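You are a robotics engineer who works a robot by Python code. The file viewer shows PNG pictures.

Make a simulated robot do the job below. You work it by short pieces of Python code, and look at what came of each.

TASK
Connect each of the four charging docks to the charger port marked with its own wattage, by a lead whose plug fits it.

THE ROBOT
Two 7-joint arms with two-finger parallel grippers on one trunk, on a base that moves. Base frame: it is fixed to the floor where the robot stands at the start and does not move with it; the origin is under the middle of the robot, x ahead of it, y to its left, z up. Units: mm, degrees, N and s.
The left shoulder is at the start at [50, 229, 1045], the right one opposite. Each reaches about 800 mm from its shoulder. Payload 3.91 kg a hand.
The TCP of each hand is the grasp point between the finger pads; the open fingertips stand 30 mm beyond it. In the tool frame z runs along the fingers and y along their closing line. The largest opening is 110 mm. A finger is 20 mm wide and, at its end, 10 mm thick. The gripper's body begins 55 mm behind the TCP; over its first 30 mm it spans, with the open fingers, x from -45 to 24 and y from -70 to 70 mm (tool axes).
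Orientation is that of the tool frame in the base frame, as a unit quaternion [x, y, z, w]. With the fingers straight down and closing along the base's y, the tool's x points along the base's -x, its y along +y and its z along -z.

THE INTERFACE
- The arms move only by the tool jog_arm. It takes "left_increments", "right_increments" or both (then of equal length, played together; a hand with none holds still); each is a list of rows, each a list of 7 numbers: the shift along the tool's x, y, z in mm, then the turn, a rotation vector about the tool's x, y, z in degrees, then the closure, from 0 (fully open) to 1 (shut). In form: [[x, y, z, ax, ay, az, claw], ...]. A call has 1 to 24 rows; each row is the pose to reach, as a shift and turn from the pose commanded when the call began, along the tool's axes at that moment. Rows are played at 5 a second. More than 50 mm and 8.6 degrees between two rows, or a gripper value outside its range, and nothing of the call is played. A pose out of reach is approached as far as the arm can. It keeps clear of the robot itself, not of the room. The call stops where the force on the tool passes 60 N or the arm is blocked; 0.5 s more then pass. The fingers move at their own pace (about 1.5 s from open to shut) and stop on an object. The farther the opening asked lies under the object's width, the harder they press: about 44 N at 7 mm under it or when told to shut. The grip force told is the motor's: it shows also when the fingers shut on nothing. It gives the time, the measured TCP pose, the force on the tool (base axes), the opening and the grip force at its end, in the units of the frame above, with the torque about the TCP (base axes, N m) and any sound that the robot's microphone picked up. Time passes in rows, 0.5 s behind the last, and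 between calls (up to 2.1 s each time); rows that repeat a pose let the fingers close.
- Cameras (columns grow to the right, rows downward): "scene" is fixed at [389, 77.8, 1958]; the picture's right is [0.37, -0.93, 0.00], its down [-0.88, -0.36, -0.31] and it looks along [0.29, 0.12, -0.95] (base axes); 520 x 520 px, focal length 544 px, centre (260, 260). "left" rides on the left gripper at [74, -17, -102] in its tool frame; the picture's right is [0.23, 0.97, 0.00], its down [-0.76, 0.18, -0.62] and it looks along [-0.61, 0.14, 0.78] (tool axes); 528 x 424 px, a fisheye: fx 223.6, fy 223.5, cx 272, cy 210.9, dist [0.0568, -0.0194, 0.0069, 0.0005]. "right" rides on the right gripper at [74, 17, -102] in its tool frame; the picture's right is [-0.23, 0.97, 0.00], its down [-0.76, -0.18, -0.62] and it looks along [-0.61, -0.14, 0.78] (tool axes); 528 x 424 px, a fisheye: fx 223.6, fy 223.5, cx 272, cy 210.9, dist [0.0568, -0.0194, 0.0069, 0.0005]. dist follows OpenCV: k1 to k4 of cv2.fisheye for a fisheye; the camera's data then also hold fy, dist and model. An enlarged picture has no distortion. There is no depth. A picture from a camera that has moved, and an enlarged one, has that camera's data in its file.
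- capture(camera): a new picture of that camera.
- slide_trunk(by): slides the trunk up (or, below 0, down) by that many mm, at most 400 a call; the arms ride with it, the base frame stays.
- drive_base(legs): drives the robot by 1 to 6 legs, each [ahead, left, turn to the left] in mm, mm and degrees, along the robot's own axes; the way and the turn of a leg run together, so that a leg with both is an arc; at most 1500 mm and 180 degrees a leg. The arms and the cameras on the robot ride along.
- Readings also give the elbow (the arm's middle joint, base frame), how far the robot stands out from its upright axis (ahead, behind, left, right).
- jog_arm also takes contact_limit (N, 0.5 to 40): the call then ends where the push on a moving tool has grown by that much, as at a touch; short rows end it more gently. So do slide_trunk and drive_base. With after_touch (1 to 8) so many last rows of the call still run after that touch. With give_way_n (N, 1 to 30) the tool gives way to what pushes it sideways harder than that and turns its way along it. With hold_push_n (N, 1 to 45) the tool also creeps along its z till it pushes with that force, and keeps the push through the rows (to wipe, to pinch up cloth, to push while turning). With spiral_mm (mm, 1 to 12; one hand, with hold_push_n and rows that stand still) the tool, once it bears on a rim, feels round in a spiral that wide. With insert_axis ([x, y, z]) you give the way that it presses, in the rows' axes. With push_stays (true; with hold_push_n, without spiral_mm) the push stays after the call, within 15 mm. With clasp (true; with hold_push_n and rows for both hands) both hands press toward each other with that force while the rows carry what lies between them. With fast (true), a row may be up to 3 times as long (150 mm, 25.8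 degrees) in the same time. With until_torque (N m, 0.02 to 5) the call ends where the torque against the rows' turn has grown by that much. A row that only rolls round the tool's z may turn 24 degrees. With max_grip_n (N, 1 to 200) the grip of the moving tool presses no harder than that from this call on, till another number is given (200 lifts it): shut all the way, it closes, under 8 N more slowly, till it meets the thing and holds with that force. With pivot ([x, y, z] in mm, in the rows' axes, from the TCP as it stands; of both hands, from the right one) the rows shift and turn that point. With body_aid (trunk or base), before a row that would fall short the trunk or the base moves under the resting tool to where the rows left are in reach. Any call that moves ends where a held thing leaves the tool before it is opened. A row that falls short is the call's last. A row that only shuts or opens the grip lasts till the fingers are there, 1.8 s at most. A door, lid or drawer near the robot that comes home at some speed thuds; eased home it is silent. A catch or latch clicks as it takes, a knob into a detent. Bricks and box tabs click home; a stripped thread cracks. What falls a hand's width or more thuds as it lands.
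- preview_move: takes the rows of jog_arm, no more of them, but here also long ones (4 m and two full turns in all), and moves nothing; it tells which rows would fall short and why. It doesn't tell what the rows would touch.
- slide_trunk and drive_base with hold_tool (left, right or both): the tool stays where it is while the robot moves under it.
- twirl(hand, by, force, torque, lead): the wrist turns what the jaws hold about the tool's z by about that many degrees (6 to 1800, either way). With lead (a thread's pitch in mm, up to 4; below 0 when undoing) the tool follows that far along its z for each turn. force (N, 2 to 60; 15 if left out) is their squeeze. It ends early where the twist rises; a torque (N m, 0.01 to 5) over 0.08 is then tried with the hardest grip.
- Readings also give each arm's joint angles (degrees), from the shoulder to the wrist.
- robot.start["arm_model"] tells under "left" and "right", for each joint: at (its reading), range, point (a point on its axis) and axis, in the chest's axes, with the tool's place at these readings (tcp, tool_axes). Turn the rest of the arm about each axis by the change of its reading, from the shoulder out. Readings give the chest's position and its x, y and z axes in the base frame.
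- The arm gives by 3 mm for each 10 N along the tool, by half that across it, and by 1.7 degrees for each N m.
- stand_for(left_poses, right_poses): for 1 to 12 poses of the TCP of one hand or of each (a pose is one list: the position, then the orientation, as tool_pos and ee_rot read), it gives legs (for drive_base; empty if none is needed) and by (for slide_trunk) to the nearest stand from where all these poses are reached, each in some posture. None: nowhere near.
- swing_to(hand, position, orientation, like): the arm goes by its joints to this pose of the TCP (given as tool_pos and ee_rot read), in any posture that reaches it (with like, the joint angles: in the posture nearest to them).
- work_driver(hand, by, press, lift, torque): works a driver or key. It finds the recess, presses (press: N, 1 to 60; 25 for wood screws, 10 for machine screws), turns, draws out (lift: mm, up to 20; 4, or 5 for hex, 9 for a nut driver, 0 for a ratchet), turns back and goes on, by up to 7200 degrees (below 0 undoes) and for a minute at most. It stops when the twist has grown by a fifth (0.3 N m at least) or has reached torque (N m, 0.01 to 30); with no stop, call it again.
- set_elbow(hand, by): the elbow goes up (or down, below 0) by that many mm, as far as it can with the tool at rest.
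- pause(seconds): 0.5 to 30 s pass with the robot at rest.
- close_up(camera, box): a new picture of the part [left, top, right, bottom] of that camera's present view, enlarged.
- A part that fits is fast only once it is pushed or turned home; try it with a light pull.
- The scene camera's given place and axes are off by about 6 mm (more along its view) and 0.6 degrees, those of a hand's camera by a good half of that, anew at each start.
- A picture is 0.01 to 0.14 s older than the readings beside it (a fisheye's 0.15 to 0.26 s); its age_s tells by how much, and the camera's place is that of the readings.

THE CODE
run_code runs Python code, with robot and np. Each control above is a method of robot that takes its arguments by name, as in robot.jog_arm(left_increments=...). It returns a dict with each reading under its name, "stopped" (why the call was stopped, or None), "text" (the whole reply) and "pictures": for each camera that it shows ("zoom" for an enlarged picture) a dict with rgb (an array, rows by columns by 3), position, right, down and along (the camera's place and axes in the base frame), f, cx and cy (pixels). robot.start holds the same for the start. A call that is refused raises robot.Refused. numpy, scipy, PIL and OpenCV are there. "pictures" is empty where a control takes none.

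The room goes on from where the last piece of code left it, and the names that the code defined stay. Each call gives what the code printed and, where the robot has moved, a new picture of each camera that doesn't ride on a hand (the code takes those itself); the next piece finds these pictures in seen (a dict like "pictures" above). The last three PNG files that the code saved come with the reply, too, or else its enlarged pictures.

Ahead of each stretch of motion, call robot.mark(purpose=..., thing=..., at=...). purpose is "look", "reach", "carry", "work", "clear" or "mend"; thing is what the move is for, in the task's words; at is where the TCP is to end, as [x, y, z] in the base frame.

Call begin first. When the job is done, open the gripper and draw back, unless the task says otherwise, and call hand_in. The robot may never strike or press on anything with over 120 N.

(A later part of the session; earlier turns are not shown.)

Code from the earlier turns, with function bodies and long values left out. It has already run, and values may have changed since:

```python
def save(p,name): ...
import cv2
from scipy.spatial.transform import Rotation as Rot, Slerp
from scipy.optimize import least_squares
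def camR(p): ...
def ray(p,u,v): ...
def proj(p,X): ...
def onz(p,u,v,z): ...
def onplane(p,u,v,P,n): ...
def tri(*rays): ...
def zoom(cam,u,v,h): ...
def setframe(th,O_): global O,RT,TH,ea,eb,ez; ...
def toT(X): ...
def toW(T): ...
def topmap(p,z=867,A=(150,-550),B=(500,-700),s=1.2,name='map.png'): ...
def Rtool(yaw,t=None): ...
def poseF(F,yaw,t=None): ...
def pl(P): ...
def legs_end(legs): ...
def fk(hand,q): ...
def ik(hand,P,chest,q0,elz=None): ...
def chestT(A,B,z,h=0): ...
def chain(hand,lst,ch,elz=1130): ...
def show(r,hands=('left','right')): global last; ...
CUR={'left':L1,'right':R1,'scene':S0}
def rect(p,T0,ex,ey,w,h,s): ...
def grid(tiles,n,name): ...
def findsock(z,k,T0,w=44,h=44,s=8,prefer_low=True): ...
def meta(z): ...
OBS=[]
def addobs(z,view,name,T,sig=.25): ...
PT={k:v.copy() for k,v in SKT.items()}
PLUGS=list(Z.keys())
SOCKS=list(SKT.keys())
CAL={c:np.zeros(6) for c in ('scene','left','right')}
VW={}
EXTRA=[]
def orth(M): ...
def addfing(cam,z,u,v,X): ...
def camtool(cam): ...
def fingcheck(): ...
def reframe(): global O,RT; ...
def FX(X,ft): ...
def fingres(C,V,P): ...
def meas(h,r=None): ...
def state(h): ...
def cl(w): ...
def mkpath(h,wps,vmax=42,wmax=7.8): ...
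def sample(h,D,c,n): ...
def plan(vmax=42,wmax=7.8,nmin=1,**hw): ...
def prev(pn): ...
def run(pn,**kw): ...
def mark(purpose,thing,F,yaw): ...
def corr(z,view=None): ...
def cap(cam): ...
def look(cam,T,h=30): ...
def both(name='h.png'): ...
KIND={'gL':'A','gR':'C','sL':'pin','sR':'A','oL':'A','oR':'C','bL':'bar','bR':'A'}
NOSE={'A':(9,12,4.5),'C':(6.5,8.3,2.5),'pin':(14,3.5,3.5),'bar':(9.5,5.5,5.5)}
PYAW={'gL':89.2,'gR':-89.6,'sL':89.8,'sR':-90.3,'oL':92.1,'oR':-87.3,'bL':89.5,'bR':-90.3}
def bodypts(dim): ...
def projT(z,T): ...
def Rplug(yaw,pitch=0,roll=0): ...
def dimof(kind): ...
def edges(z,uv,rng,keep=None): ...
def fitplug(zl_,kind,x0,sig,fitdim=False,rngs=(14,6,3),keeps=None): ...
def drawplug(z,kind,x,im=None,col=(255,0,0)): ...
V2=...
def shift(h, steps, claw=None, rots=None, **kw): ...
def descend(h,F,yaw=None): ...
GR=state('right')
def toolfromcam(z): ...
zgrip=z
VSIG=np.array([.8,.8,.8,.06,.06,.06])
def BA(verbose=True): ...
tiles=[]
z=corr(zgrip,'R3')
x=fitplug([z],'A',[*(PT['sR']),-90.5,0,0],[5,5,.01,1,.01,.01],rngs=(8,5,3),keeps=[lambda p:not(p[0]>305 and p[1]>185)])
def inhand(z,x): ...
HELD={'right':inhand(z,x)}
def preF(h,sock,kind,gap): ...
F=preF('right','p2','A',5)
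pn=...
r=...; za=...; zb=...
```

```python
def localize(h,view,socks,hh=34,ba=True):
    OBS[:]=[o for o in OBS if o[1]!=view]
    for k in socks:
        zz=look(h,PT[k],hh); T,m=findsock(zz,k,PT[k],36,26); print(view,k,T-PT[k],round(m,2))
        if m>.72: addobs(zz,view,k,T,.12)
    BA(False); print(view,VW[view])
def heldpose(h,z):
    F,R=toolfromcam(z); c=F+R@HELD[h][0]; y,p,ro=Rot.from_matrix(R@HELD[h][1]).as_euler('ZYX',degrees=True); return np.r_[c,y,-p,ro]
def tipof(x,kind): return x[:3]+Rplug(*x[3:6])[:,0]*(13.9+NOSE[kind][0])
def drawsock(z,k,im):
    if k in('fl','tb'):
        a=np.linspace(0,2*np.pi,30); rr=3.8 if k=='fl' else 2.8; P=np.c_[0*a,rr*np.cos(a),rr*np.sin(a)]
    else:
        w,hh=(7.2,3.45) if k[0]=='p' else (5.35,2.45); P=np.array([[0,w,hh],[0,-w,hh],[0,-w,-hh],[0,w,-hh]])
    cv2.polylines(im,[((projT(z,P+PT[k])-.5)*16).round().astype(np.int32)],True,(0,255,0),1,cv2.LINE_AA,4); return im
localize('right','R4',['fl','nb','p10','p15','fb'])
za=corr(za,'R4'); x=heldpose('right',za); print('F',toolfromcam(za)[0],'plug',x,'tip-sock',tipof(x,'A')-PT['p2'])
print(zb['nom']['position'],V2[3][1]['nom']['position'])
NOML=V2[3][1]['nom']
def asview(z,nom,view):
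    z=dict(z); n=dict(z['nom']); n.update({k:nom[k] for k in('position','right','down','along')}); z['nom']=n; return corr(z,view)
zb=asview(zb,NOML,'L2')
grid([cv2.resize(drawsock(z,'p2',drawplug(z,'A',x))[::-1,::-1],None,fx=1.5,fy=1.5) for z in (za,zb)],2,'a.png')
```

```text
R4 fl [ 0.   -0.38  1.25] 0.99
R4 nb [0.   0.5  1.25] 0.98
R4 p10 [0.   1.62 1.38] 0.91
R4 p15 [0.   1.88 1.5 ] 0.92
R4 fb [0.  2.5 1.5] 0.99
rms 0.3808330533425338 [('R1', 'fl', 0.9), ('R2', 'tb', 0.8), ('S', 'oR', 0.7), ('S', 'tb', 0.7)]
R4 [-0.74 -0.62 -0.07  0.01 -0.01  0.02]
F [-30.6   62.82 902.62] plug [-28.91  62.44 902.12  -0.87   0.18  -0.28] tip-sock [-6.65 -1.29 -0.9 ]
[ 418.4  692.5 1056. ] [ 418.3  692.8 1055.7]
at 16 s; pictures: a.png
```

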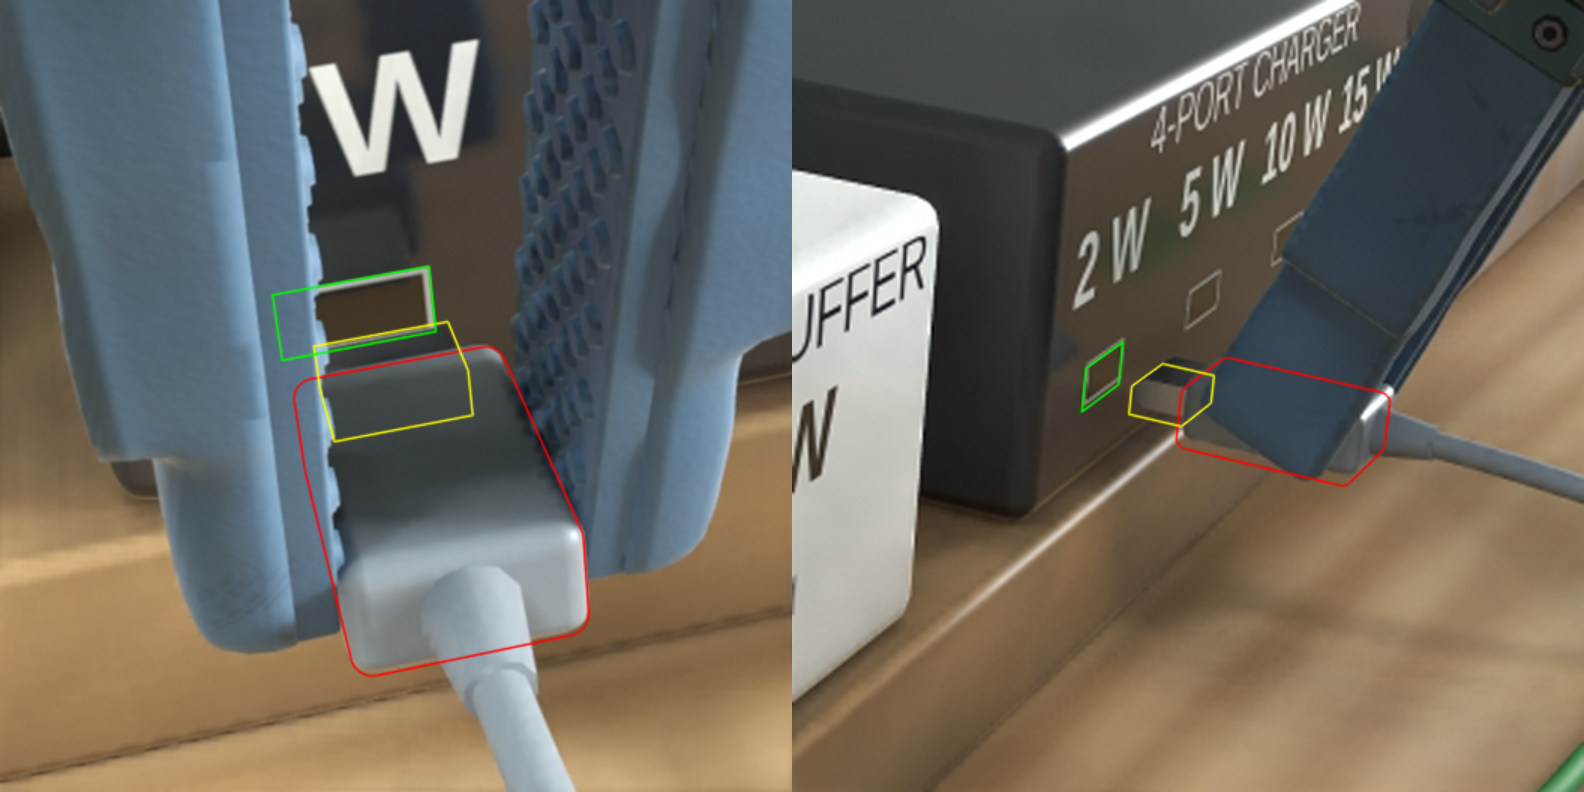

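```python
mark('work','push the grey USB-A plug into the 2 W charger port',preF('right','p2','A',-8.5),0)
r=shift('right',[[2.5,.9,.3],[5,1.3,.45]])
def check(h,view,sock,kind,socks,side=True,name='a.png'):
    cap(h); localize(h,view,socks); za=corr(look(h,PT[sock]-[10,0,0],40),view); x=heldpose(h,za)
    print('F',toolfromcam(za)[0],'plug',x,'tip-sock',tipof(x,kind)-PT[sock]); zz=[za]
    if side:
        o='left' if h=='right' else 'right'; cap(o); zz.append(asview(look(o,PT[sock]-[15,0,0],20),*SIDE[o]))
    grid([cv2.resize(drawsock(z,sock,drawplug(z,kind,x))[::-1,::-1],None,fx=1.3,fy=1.3) for z in zz]+[cv2.resize(z['rgb'][::-1,::-1],None,fx=1.3,fy=1.3) for z in zz],2,name)
    return x,zz
SIDE={'left':(NOML,'L2')}
x,zz=check('right','R5','p2','A',['fl','nb','p10','p15','fb'])
```

```text
t 17.3 stopped None
right F [-23.59  65.13 902.03] yaw/tilt/roll 0.1 24.2 -0.2 f [-0.06 -1.08  0.7 ] open 16.8 43.9 q [  83.    6.  -96.   73. -118.   74. -106.] el [-243. -202. 1149.]
  > right joints allow a turn about the tool's z of: [300.0, -70.0]
R5 fl [0.   1.12 0.38] 0.99
R5 nb [0.   1.75 0.38] 0.98
R5 p10 [0.   3.   0.38] 0.9
R5 p15 [0.   3.38 0.38] 0.91
R5 fb [0.   4.38 0.5 ] 0.99
rms 0.3735109696534542 [('R1', 'fl', 0.9), ('R2', 'tb', 0.9), ('S', 'oR', 0.8), ('S', 'tb', 0.7)]
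R5 [-1.75  0.13 -0.4  -0.   -0.04  0.01]
F [-25.75  64.43 902.44] plug [-24.07  64.05 901.93  -0.84   0.23  -0.24] tip-sock [-1.85 -0.12 -1.55]
at 17 s; pictures: scene, a.png
```

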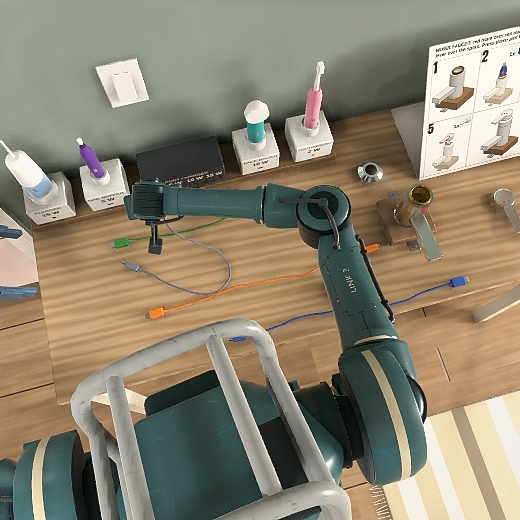

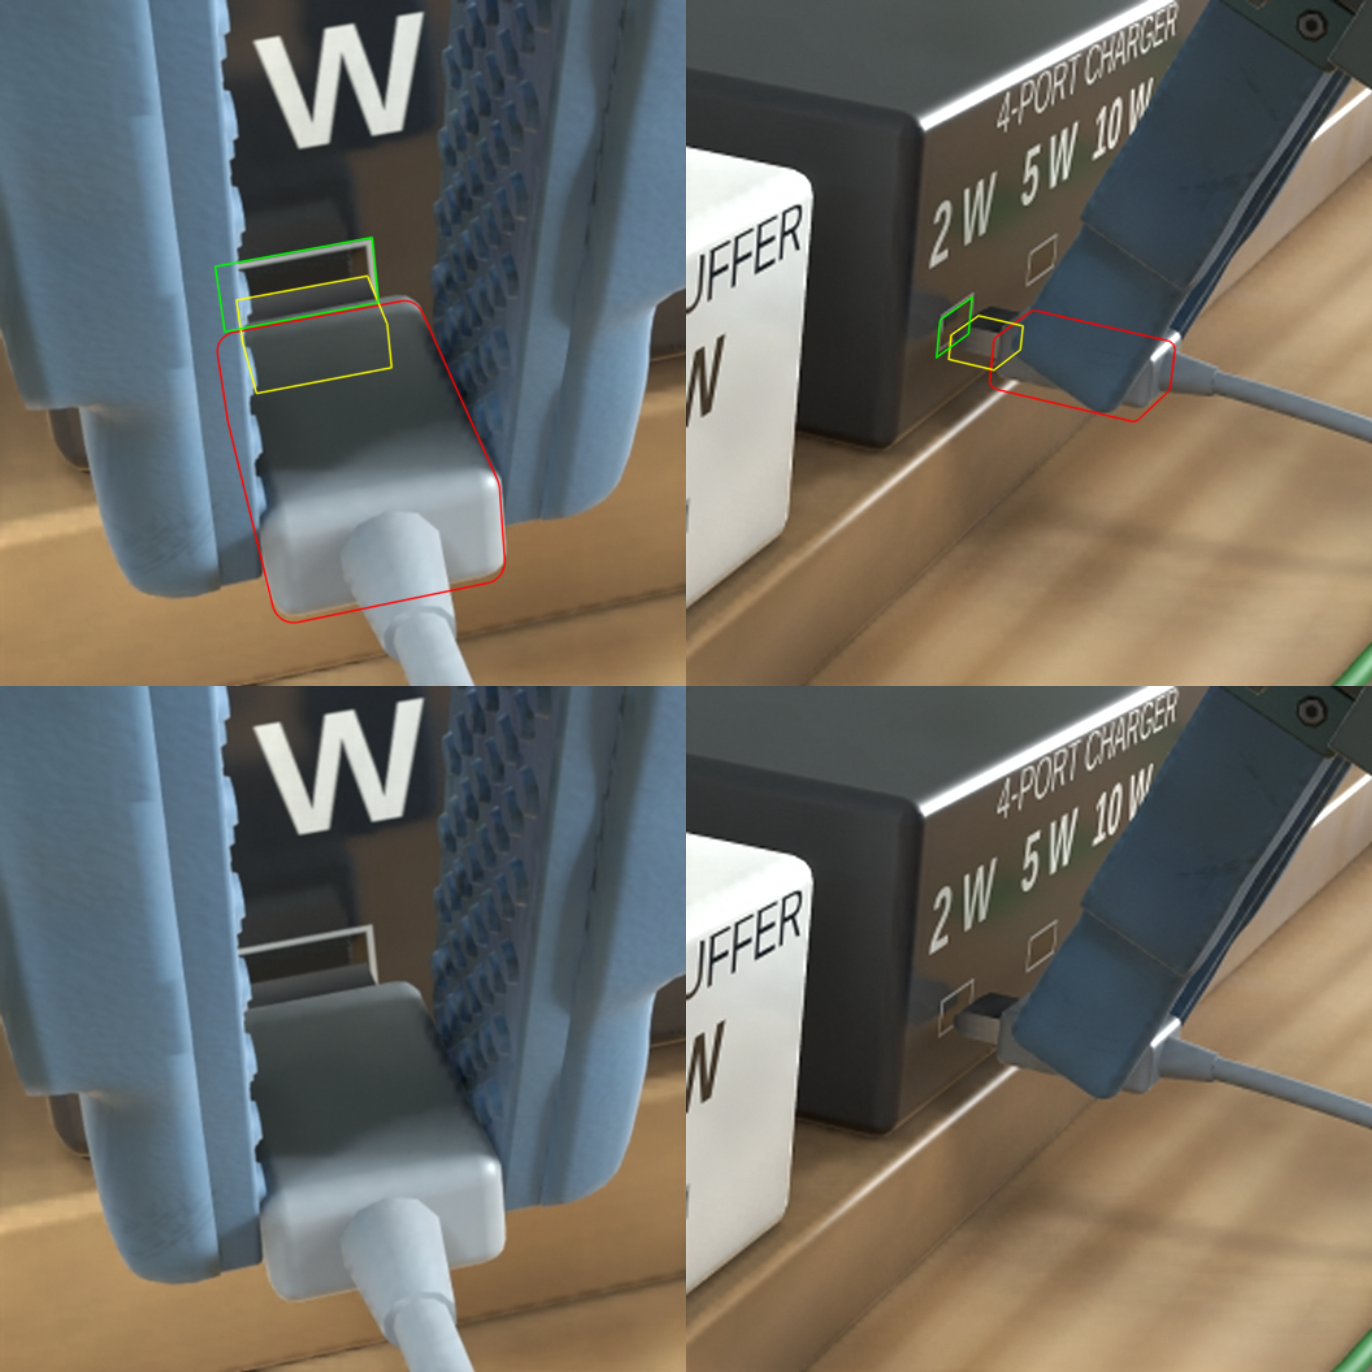

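```python
def inhand(z,x):
    R=RT.T@camR(z); return R.T@(x[:3]-toT(z['position'])),R.T@Rplug(*x[3:6])
def heldpose(h,z):
    R=RT.T@camR(z); c=toT(z['position'])+R@HELD[h][0]; y,p,ro=Rot.from_matrix(R@HELD[h][1]).as_euler('ZYX',degrees=True); return np.r_[c,y,-p,ro]
def heldtool(h):
    o,Rc=camtool(h); return o+Rc@HELD[h][0]-[0,0,30]
def preF(h,sock,kind,gap):
    c=PT[sock]-[13.9+NOSE[kind][0]+gap,0,0]; return c-(RT.T@Rtool(0))@heldtool(h)
BA()
z=corr(zgrip,'R3')
x=fitplug([z],'A',[*(PT['sR']),-90.5,0,0],[5,5,.01,.3,.01,.01],rngs=(8,5,3),keeps=[lambda p:not(p[0]>305 and p[1]>185)]); print(x,x[:3]-PT['sR'])
HELD['right']=inhand(z,x); print(heldtool('right'))
zz=[corr(zz[0],'R5'),corr(zz[1],'L2')]
x=heldpose('right',zz[0]); print(x,tipof(x,'A')-PT['p2'])
grid([cv2.resize(drawsock(z,'p2',drawplug(z,'A',x))[::-1,::-1][100:500,80:480],None,fx=2,fy=2) for z in zz],2,'a.png')
```

```text
rms 0.3735110197047131 [('R1', 'fl', 0.9), ('R2', 'tb', 0.9), ('S', 'oR', 0.8), ('S', 'tb', 0.7)]
scene [-1.32  3.99 -3.83  0.52  0.16  0.23] [2.61 3.95 1.64 0.19 0.13 0.06]
left [ 0.97 -0.33 -2.17 -0.2  -0.13  0.05] [0.26 0.79 0.86 0.07 0.07 0.06]
right [ 0.21 -1.3   3.51  0.09  0.17  0.13] [0.23 0.8  0.79 0.09 0.06 0.05]
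L0 [-0.45 -0.93 -0.31  0.02  0.   -0.01] [0.56 0.61 0.68]
L1 [-0.    0.17  0.09  0.    0.    0.01] [0.5  0.56 0.53]
L2 [ 0.52  0.29  0.06 -0.03 -0.01  0.  ] [0.6  0.48 0.63]
R0 [ 0.02  0.05 -0.31 -0.01  0.01  0.02] [0.69 0.6  0.69]
R1 [ 1.09 -0.99  0.55  0.03 -0.02 -0.03] [0.51 0.56 0.5 ]
R2 [ 0.45 -0.35 -0.18 -0.01  0.05 -0.05] [0.51 0.42 0.49]
R3 [ 0.85  1.33 -0.74 -0.01  0.    0.01] [0.52 0.43 0.53]
R4 [-0.26 -0.61  0.18  0.01  0.01  0.02] [0.49 0.4  0.43]
R5 [-1.75  0.13 -0.4  -0.   -0.04  0.01] [0.51 0.39 0.43]
fl [  0.1  285.95 903.62] [0.6  0.59 1.07]
nb [  0.12 165.92 903.59] [0.54 0.51 1.07]
p2 [  0.18  63.84 903.57] [0.51 0.5  1.07]
p5 [  0.2   21.9  903.59] [0.51 0.5  1.07]
p10 [  0.21 -20.12 903.57] [0.5  0.49 1.07]
p15 [  0.26 -62.11 903.59] [0.5  0.5  1.07]
fb [   0.28 -164.25  903.61] [0.51 0.58 1.07]
tb [   0.31 -284.5   903.59] [0.56 0.69 1.07]
gL [-76.81 165.74 865.5 ] [0.5  0.5  1.08]
gR [ -75.64 -306.49  865.45] [0.51 0.68 1.09]
sL [-136.85  124.95  865.48] [0.46 0.46 1.08]
sR [-136.73 -347.16  865.41] [0.5  0.71 1.09]
oL [-247.62  123.89  865.39] [0.45 0.45 1.09]
oR [-228.6  -347.68  865.44] [0.51 0.67 1.08]
bL [-340.45  -27.73  865.45] [0.43 0.42 1.08]
bR [-346.96 -499.75  865.45] [0.72 1.01 1.09]
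ftip [ 0.16  9.64 27.49] [0.28 0.12 1.07]
[-136.96 -347.28  865.41  -90.4    -0.      0.     27.8    17.8    10.  ] [-0.23 -0.12 -0.  ]
[-1.23 -0.19 -0.18]
[-24.71  64.24 903.1    0.13   0.22  -0.24] [-2.49  0.46 -0.39]
at 17 s; pictures: a.png
```

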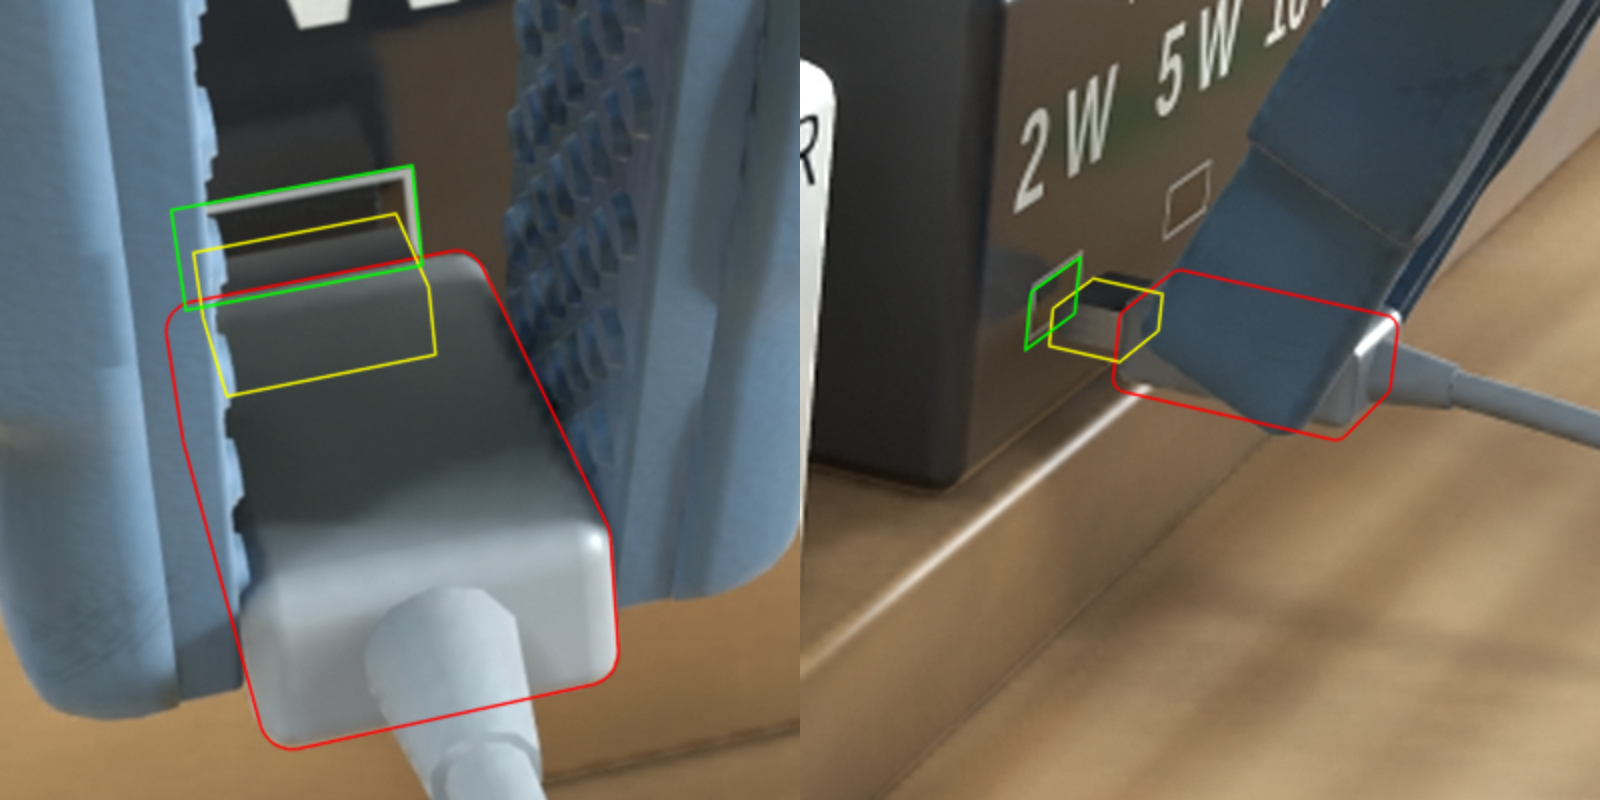

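```python
r=shift('right',[[a,-.2,0.] for a in np.arange(1,15.1,1)],contact_limit=15)
print(r['right_wrist_torque'])
x,zz=check('right','R6','p2','A',['fl','nb','p10','p15','fb'])
```

```text
t 20.6 stopped None
right F [-13.08  64.57 902.01] yaw/tilt/roll -0.0 23.6 -0.3 f [-8.54 -1.72  2.1 ] open 16.8 43.9 q [  83.    4.  -96.   69. -116.   73. -109.] el [-241. -197. 1148.]
  > right joints allow a turn about the tool's z of: [300.0, -60.0]
  > heard: snap
[-0.16, 0.13, -0.05]
R6 fl [ 0.   -1.38  0.12] 0.99
R6 nb [ 0.   -0.38  0.12] 0.98
R6 p10 [0.   1.38 0.12] 0.89
R6 p15 [0.   1.75 0.  ] 0.91
R6 fb [0.   3.12 0.  ] 0.99
rms 0.37649271410799867 [('R1', 'fl', 0.9), ('R2', 'tb', 0.8), ('S', 'oR', 0.8), ('S', 'tb', 0.8)]
R6 [-0.28  0.12 -1.15 -0.01 -0.04 -0.01]
F [-15.29  64.55 902.81] plug [-14.4   64.37 903.77   0.03  -0.42  -0.38] tip-sock [ 7.69  0.42 -0.14]
at 21 s; pictures: scene, a.png
```

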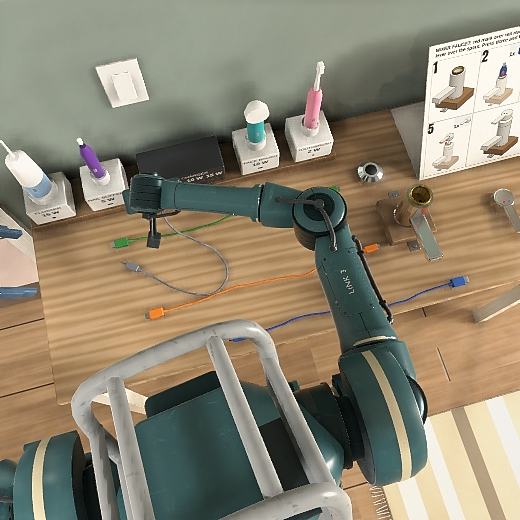

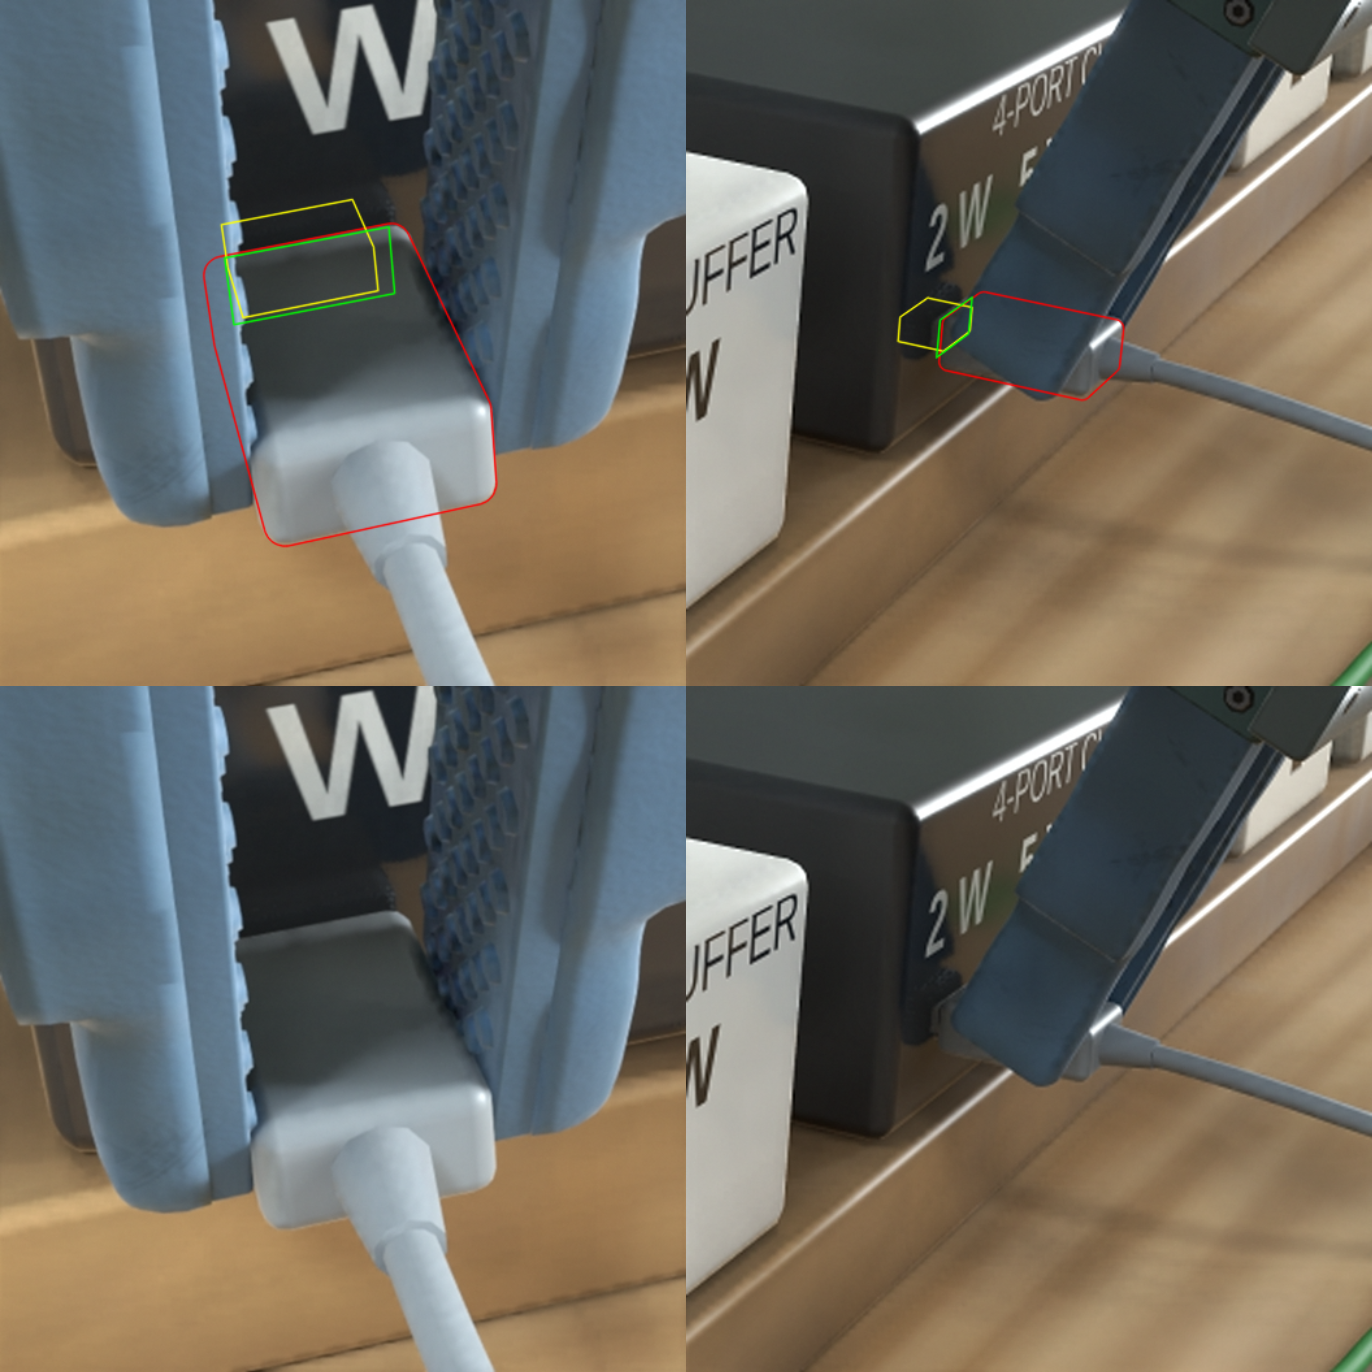

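```python
r=shift('right',[[1.5,0,0.1],[3,0,0.2],[4,0,0.3],[4,0,.3]])
x,zz=check('right','R7','p2','A',['fl','nb','p10','p15','fb'])
```

```text
t 21.4 stopped None
right F [-12.84  64.58 902.18] yaw/tilt/roll 0.0 23.0 -0.5 f [-19.16  -4.37   1.5 ] open 16.8 44.4 q [  83.    4.  -96.   68. -116.   73. -110.] el [-242. -192. 1148.]
  > right joints allow a turn about the tool's z of: [300.0, -60.0]
R7 fl [ 0.    1.88 -0.75] 0.99
R7 nb [ 0.    1.75 -0.62] 0.98
R7 p10 [ 0.    1.12 -0.5 ] 0.92
R7 p15 [ 0.    1.12 -0.25] 0.94
R7 fb [ 0.    0.75 -0.25] 0.99
rms 0.3940826647461378 [('R1', 'fl', 1.0), ('R2', 'tb', 0.9), ('S', 'oR', 0.8), ('S', 'tb', 0.8)]
R7 [-1.15  0.57  0.32  0.    0.02  0.04]
F [-14.06  64.86 902.93] plug [-13.22  64.67 903.99   0.1   -0.97  -0.5 ] tip-sock [ 8.95  0.55 -0.21]
at 21 s; pictures: scene, a.png
```

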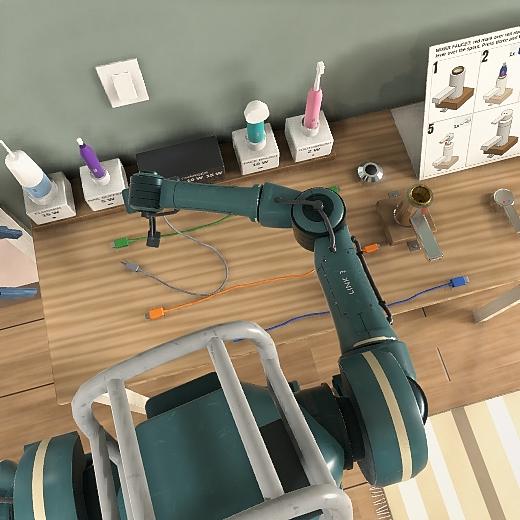

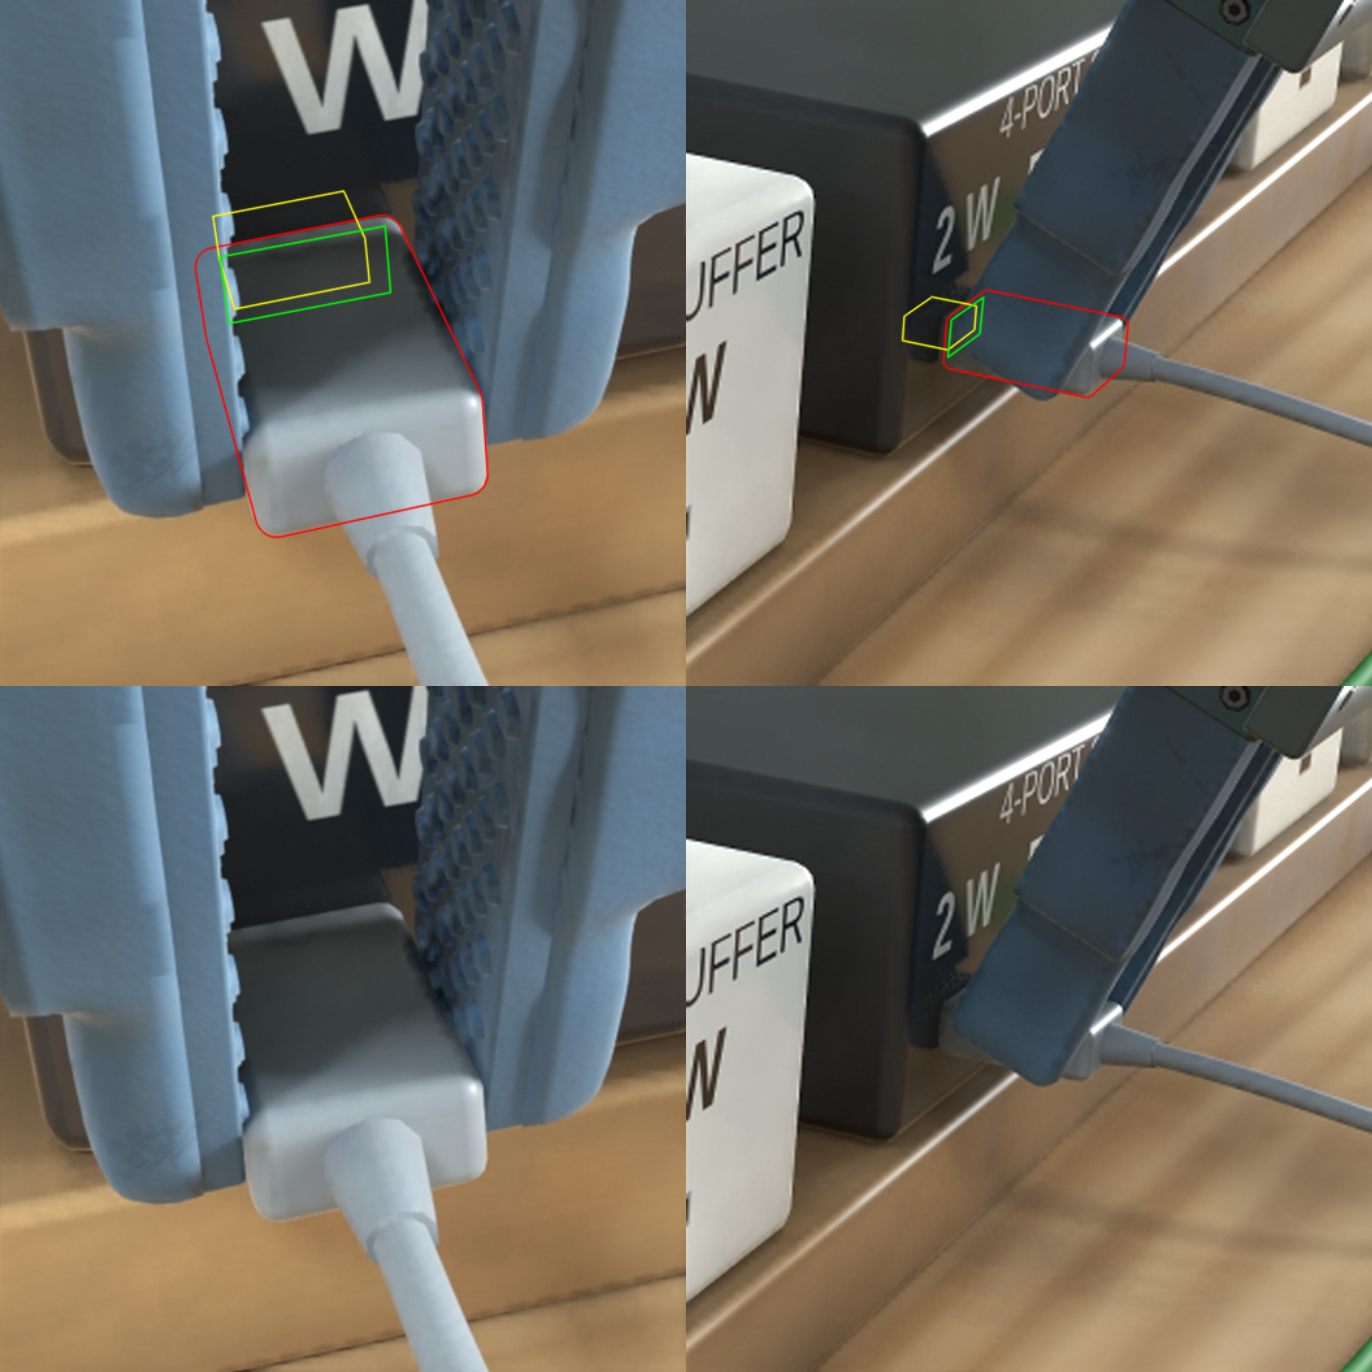

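```python
r=shift('right',[[-3,0,-.1],[-6,0,-.2],[-8.7,0,-.3],[-8.7,0,-.3],[-8.7,0,-.3]])
x,zz=check('right','R8','p2','A',['fl','nb','p10','p15','fb'])
cap('scene'); topmap(CUR['scene'],865,name='map.png');
```

```text
t 22.5 stopped None
right F [-12.82  64.58 901.85] yaw/tilt/roll 0.1 24.3 -0.2 f [-0.36  1.52  1.3 ] open 16.8 44.3 q [  83.    5.  -96.   70. -117.   73. -109.] el [-240. -199. 1149.]
  > left_mean force: [-0.36, -0.33, -0.39]
  > right_mean force: [-0.13, -0.21, 1.41]
  > right joints allow a turn about the tool's z of: [300.0, -60.0]
R8 fl [0.   1.   0.75] 0.99
R8 nb [0.   0.62 0.75] 0.98
R8 p10 [0.   0.25 0.62] 0.92
R8 p15 [0.   0.12 0.5 ] 0.94
R8 fb [0.   0.   0.38] 0.99
rms 0.39235922517520655 [('R1', 'fl', 0.9), ('R2', 'tb', 0.9), ('S', 'oR', 0.8), ('S', 'tb', 0.8)]
R8 [-0.29 -0.45  0.59 -0.   -0.03 -0.03]
F [-14.11  64.82 902.69] plug [-13.31  64.62 903.77   0.18   0.17  -0.24] tip-sock [ 8.94  0.46 -0.09]
at 23 s; pictures: scene, a.png, map.png
```

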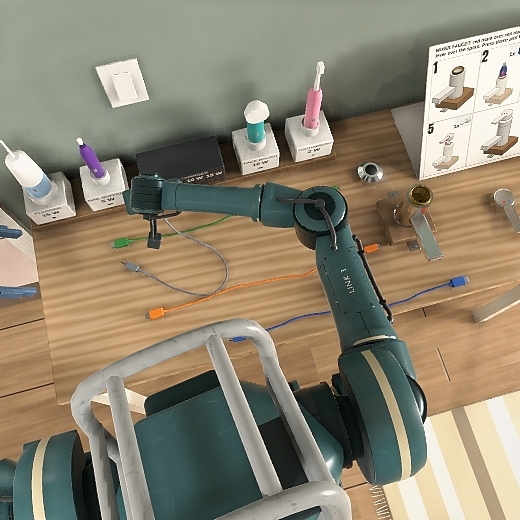

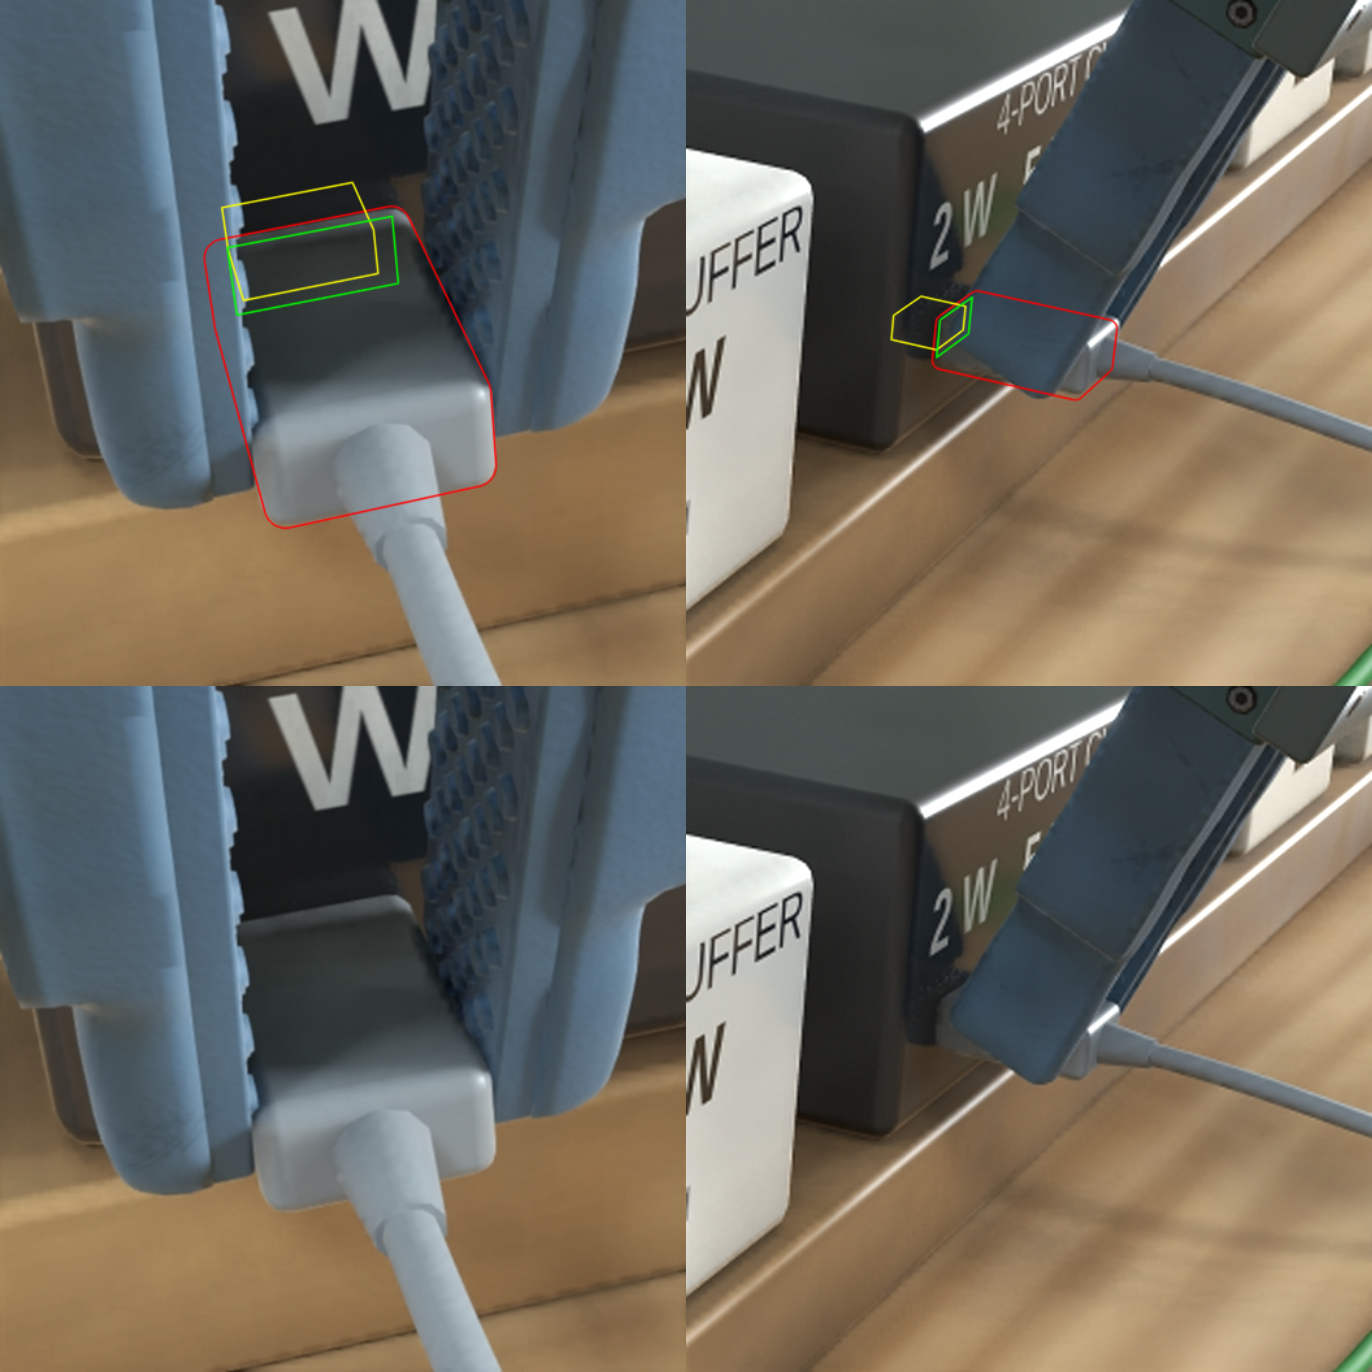

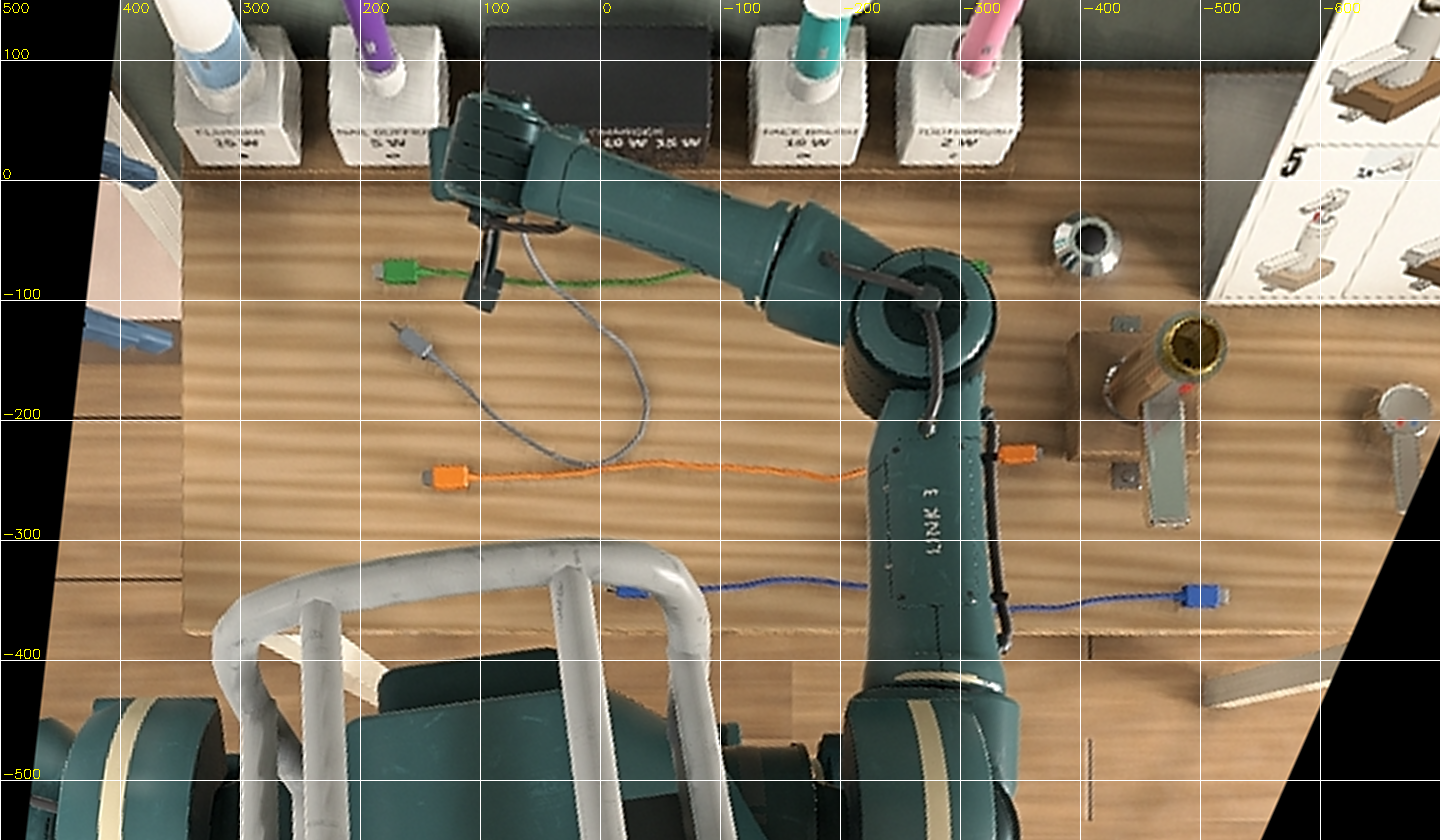

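```python
def fT(r,h): return RT.T@np.array(r.get(h+'_mean force',r[h+'_ft_force']))
r=shift('right',[[-1.3,0,0]]*3)
print(fT(r,'right'))
if fT(r,'right')[0]>1.5:
    mark('clear','USB-A plug of the grey lead',(-30,64,945),0)
    r=shift('right',[[1.3,0,0],[1.3,0,0]],claw=[1,cl(32)])
    g=PT['gR']
    pn=plan(right=[(-30,63,942,0,24,cl(32)),(-80,-60,975,-30,24,cl(32)),(-85,-250,945,-85,24,cl(32)),(g[0],g[1]+10,g[2]+26,-90,24,cl(32))])
    if 'every row' in prev(pn)['text']:
        mark('reach','flat plug of the green lead',g,-90); r=run(pn)
        both()
        tiles=[]
        for k,h in (('gR',45),('oR',40)):
            zz=look('right',PT[k],h); x=fitplug([zz],KIND[k],[*PT[k],PYAW[k],0,0],[5,5,1,2,.01,.01],rngs=(20,8,3)); print(k,x[:3]-PT[k],x[3]); tiles.append(drawplug(zz,KIND[k],x))
        tiles.append(look('left',PT['p2']-[15,0,0],20)['rgb'][::-1,::-1]); grid(tiles,3,'a.png')
```

```text
t 23.2 stopped None
right F [-12.91  64.53 901.77] yaw/tilt/roll 0.2 24.3 -0.0 f [5.1 2.8 0. ] open 16.8 44.1 q [  83.    5.  -96.   71. -118.   72. -108.] el [-240. -200. 1147.]
  > left_mean force: [-0.26, -0.21, -0.18]
  > right_mean force: [2.37, 4.5, 0.04]
  > right joints allow a turn about the tool's z of: [300.0, -60.0]
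[4.6  2.18 0.04]
t 23.9 stopped None
right F [-14.21  64.8  901.38] yaw/tilt/roll 0.2 23.9 0.1 f [ 0.34 -0.38  0.9 ] open 31.4 0.0 q [  83.    5.  -96.   70. -117.   73. -109.] el [-240. -200. 1147.]
  > right joints allow a turn about the tool's z of: [300.0, -60.0]
[16] every row is in reach
t 27.5 stopped None
right F [ -77.86 -297.43  892.88] yaw/tilt/roll -89.9 24.4 -0.3 f [-0.78  0.46 -0.1 ] open 31.4 0.0 q [  82.   42.  -95.   83. -113.   96.  -48.] el [-309. -386. 1150.]
  > right joints allow a turn about the tool's z of: [230.0, -120.0]
gR [-0.09 -2.89 -1.96] -90.03885312856825
oR [ 0.09 -3.92 -2.99] -88.27586873688813
at 28 s; pictures: scene, h.png, a.png
```

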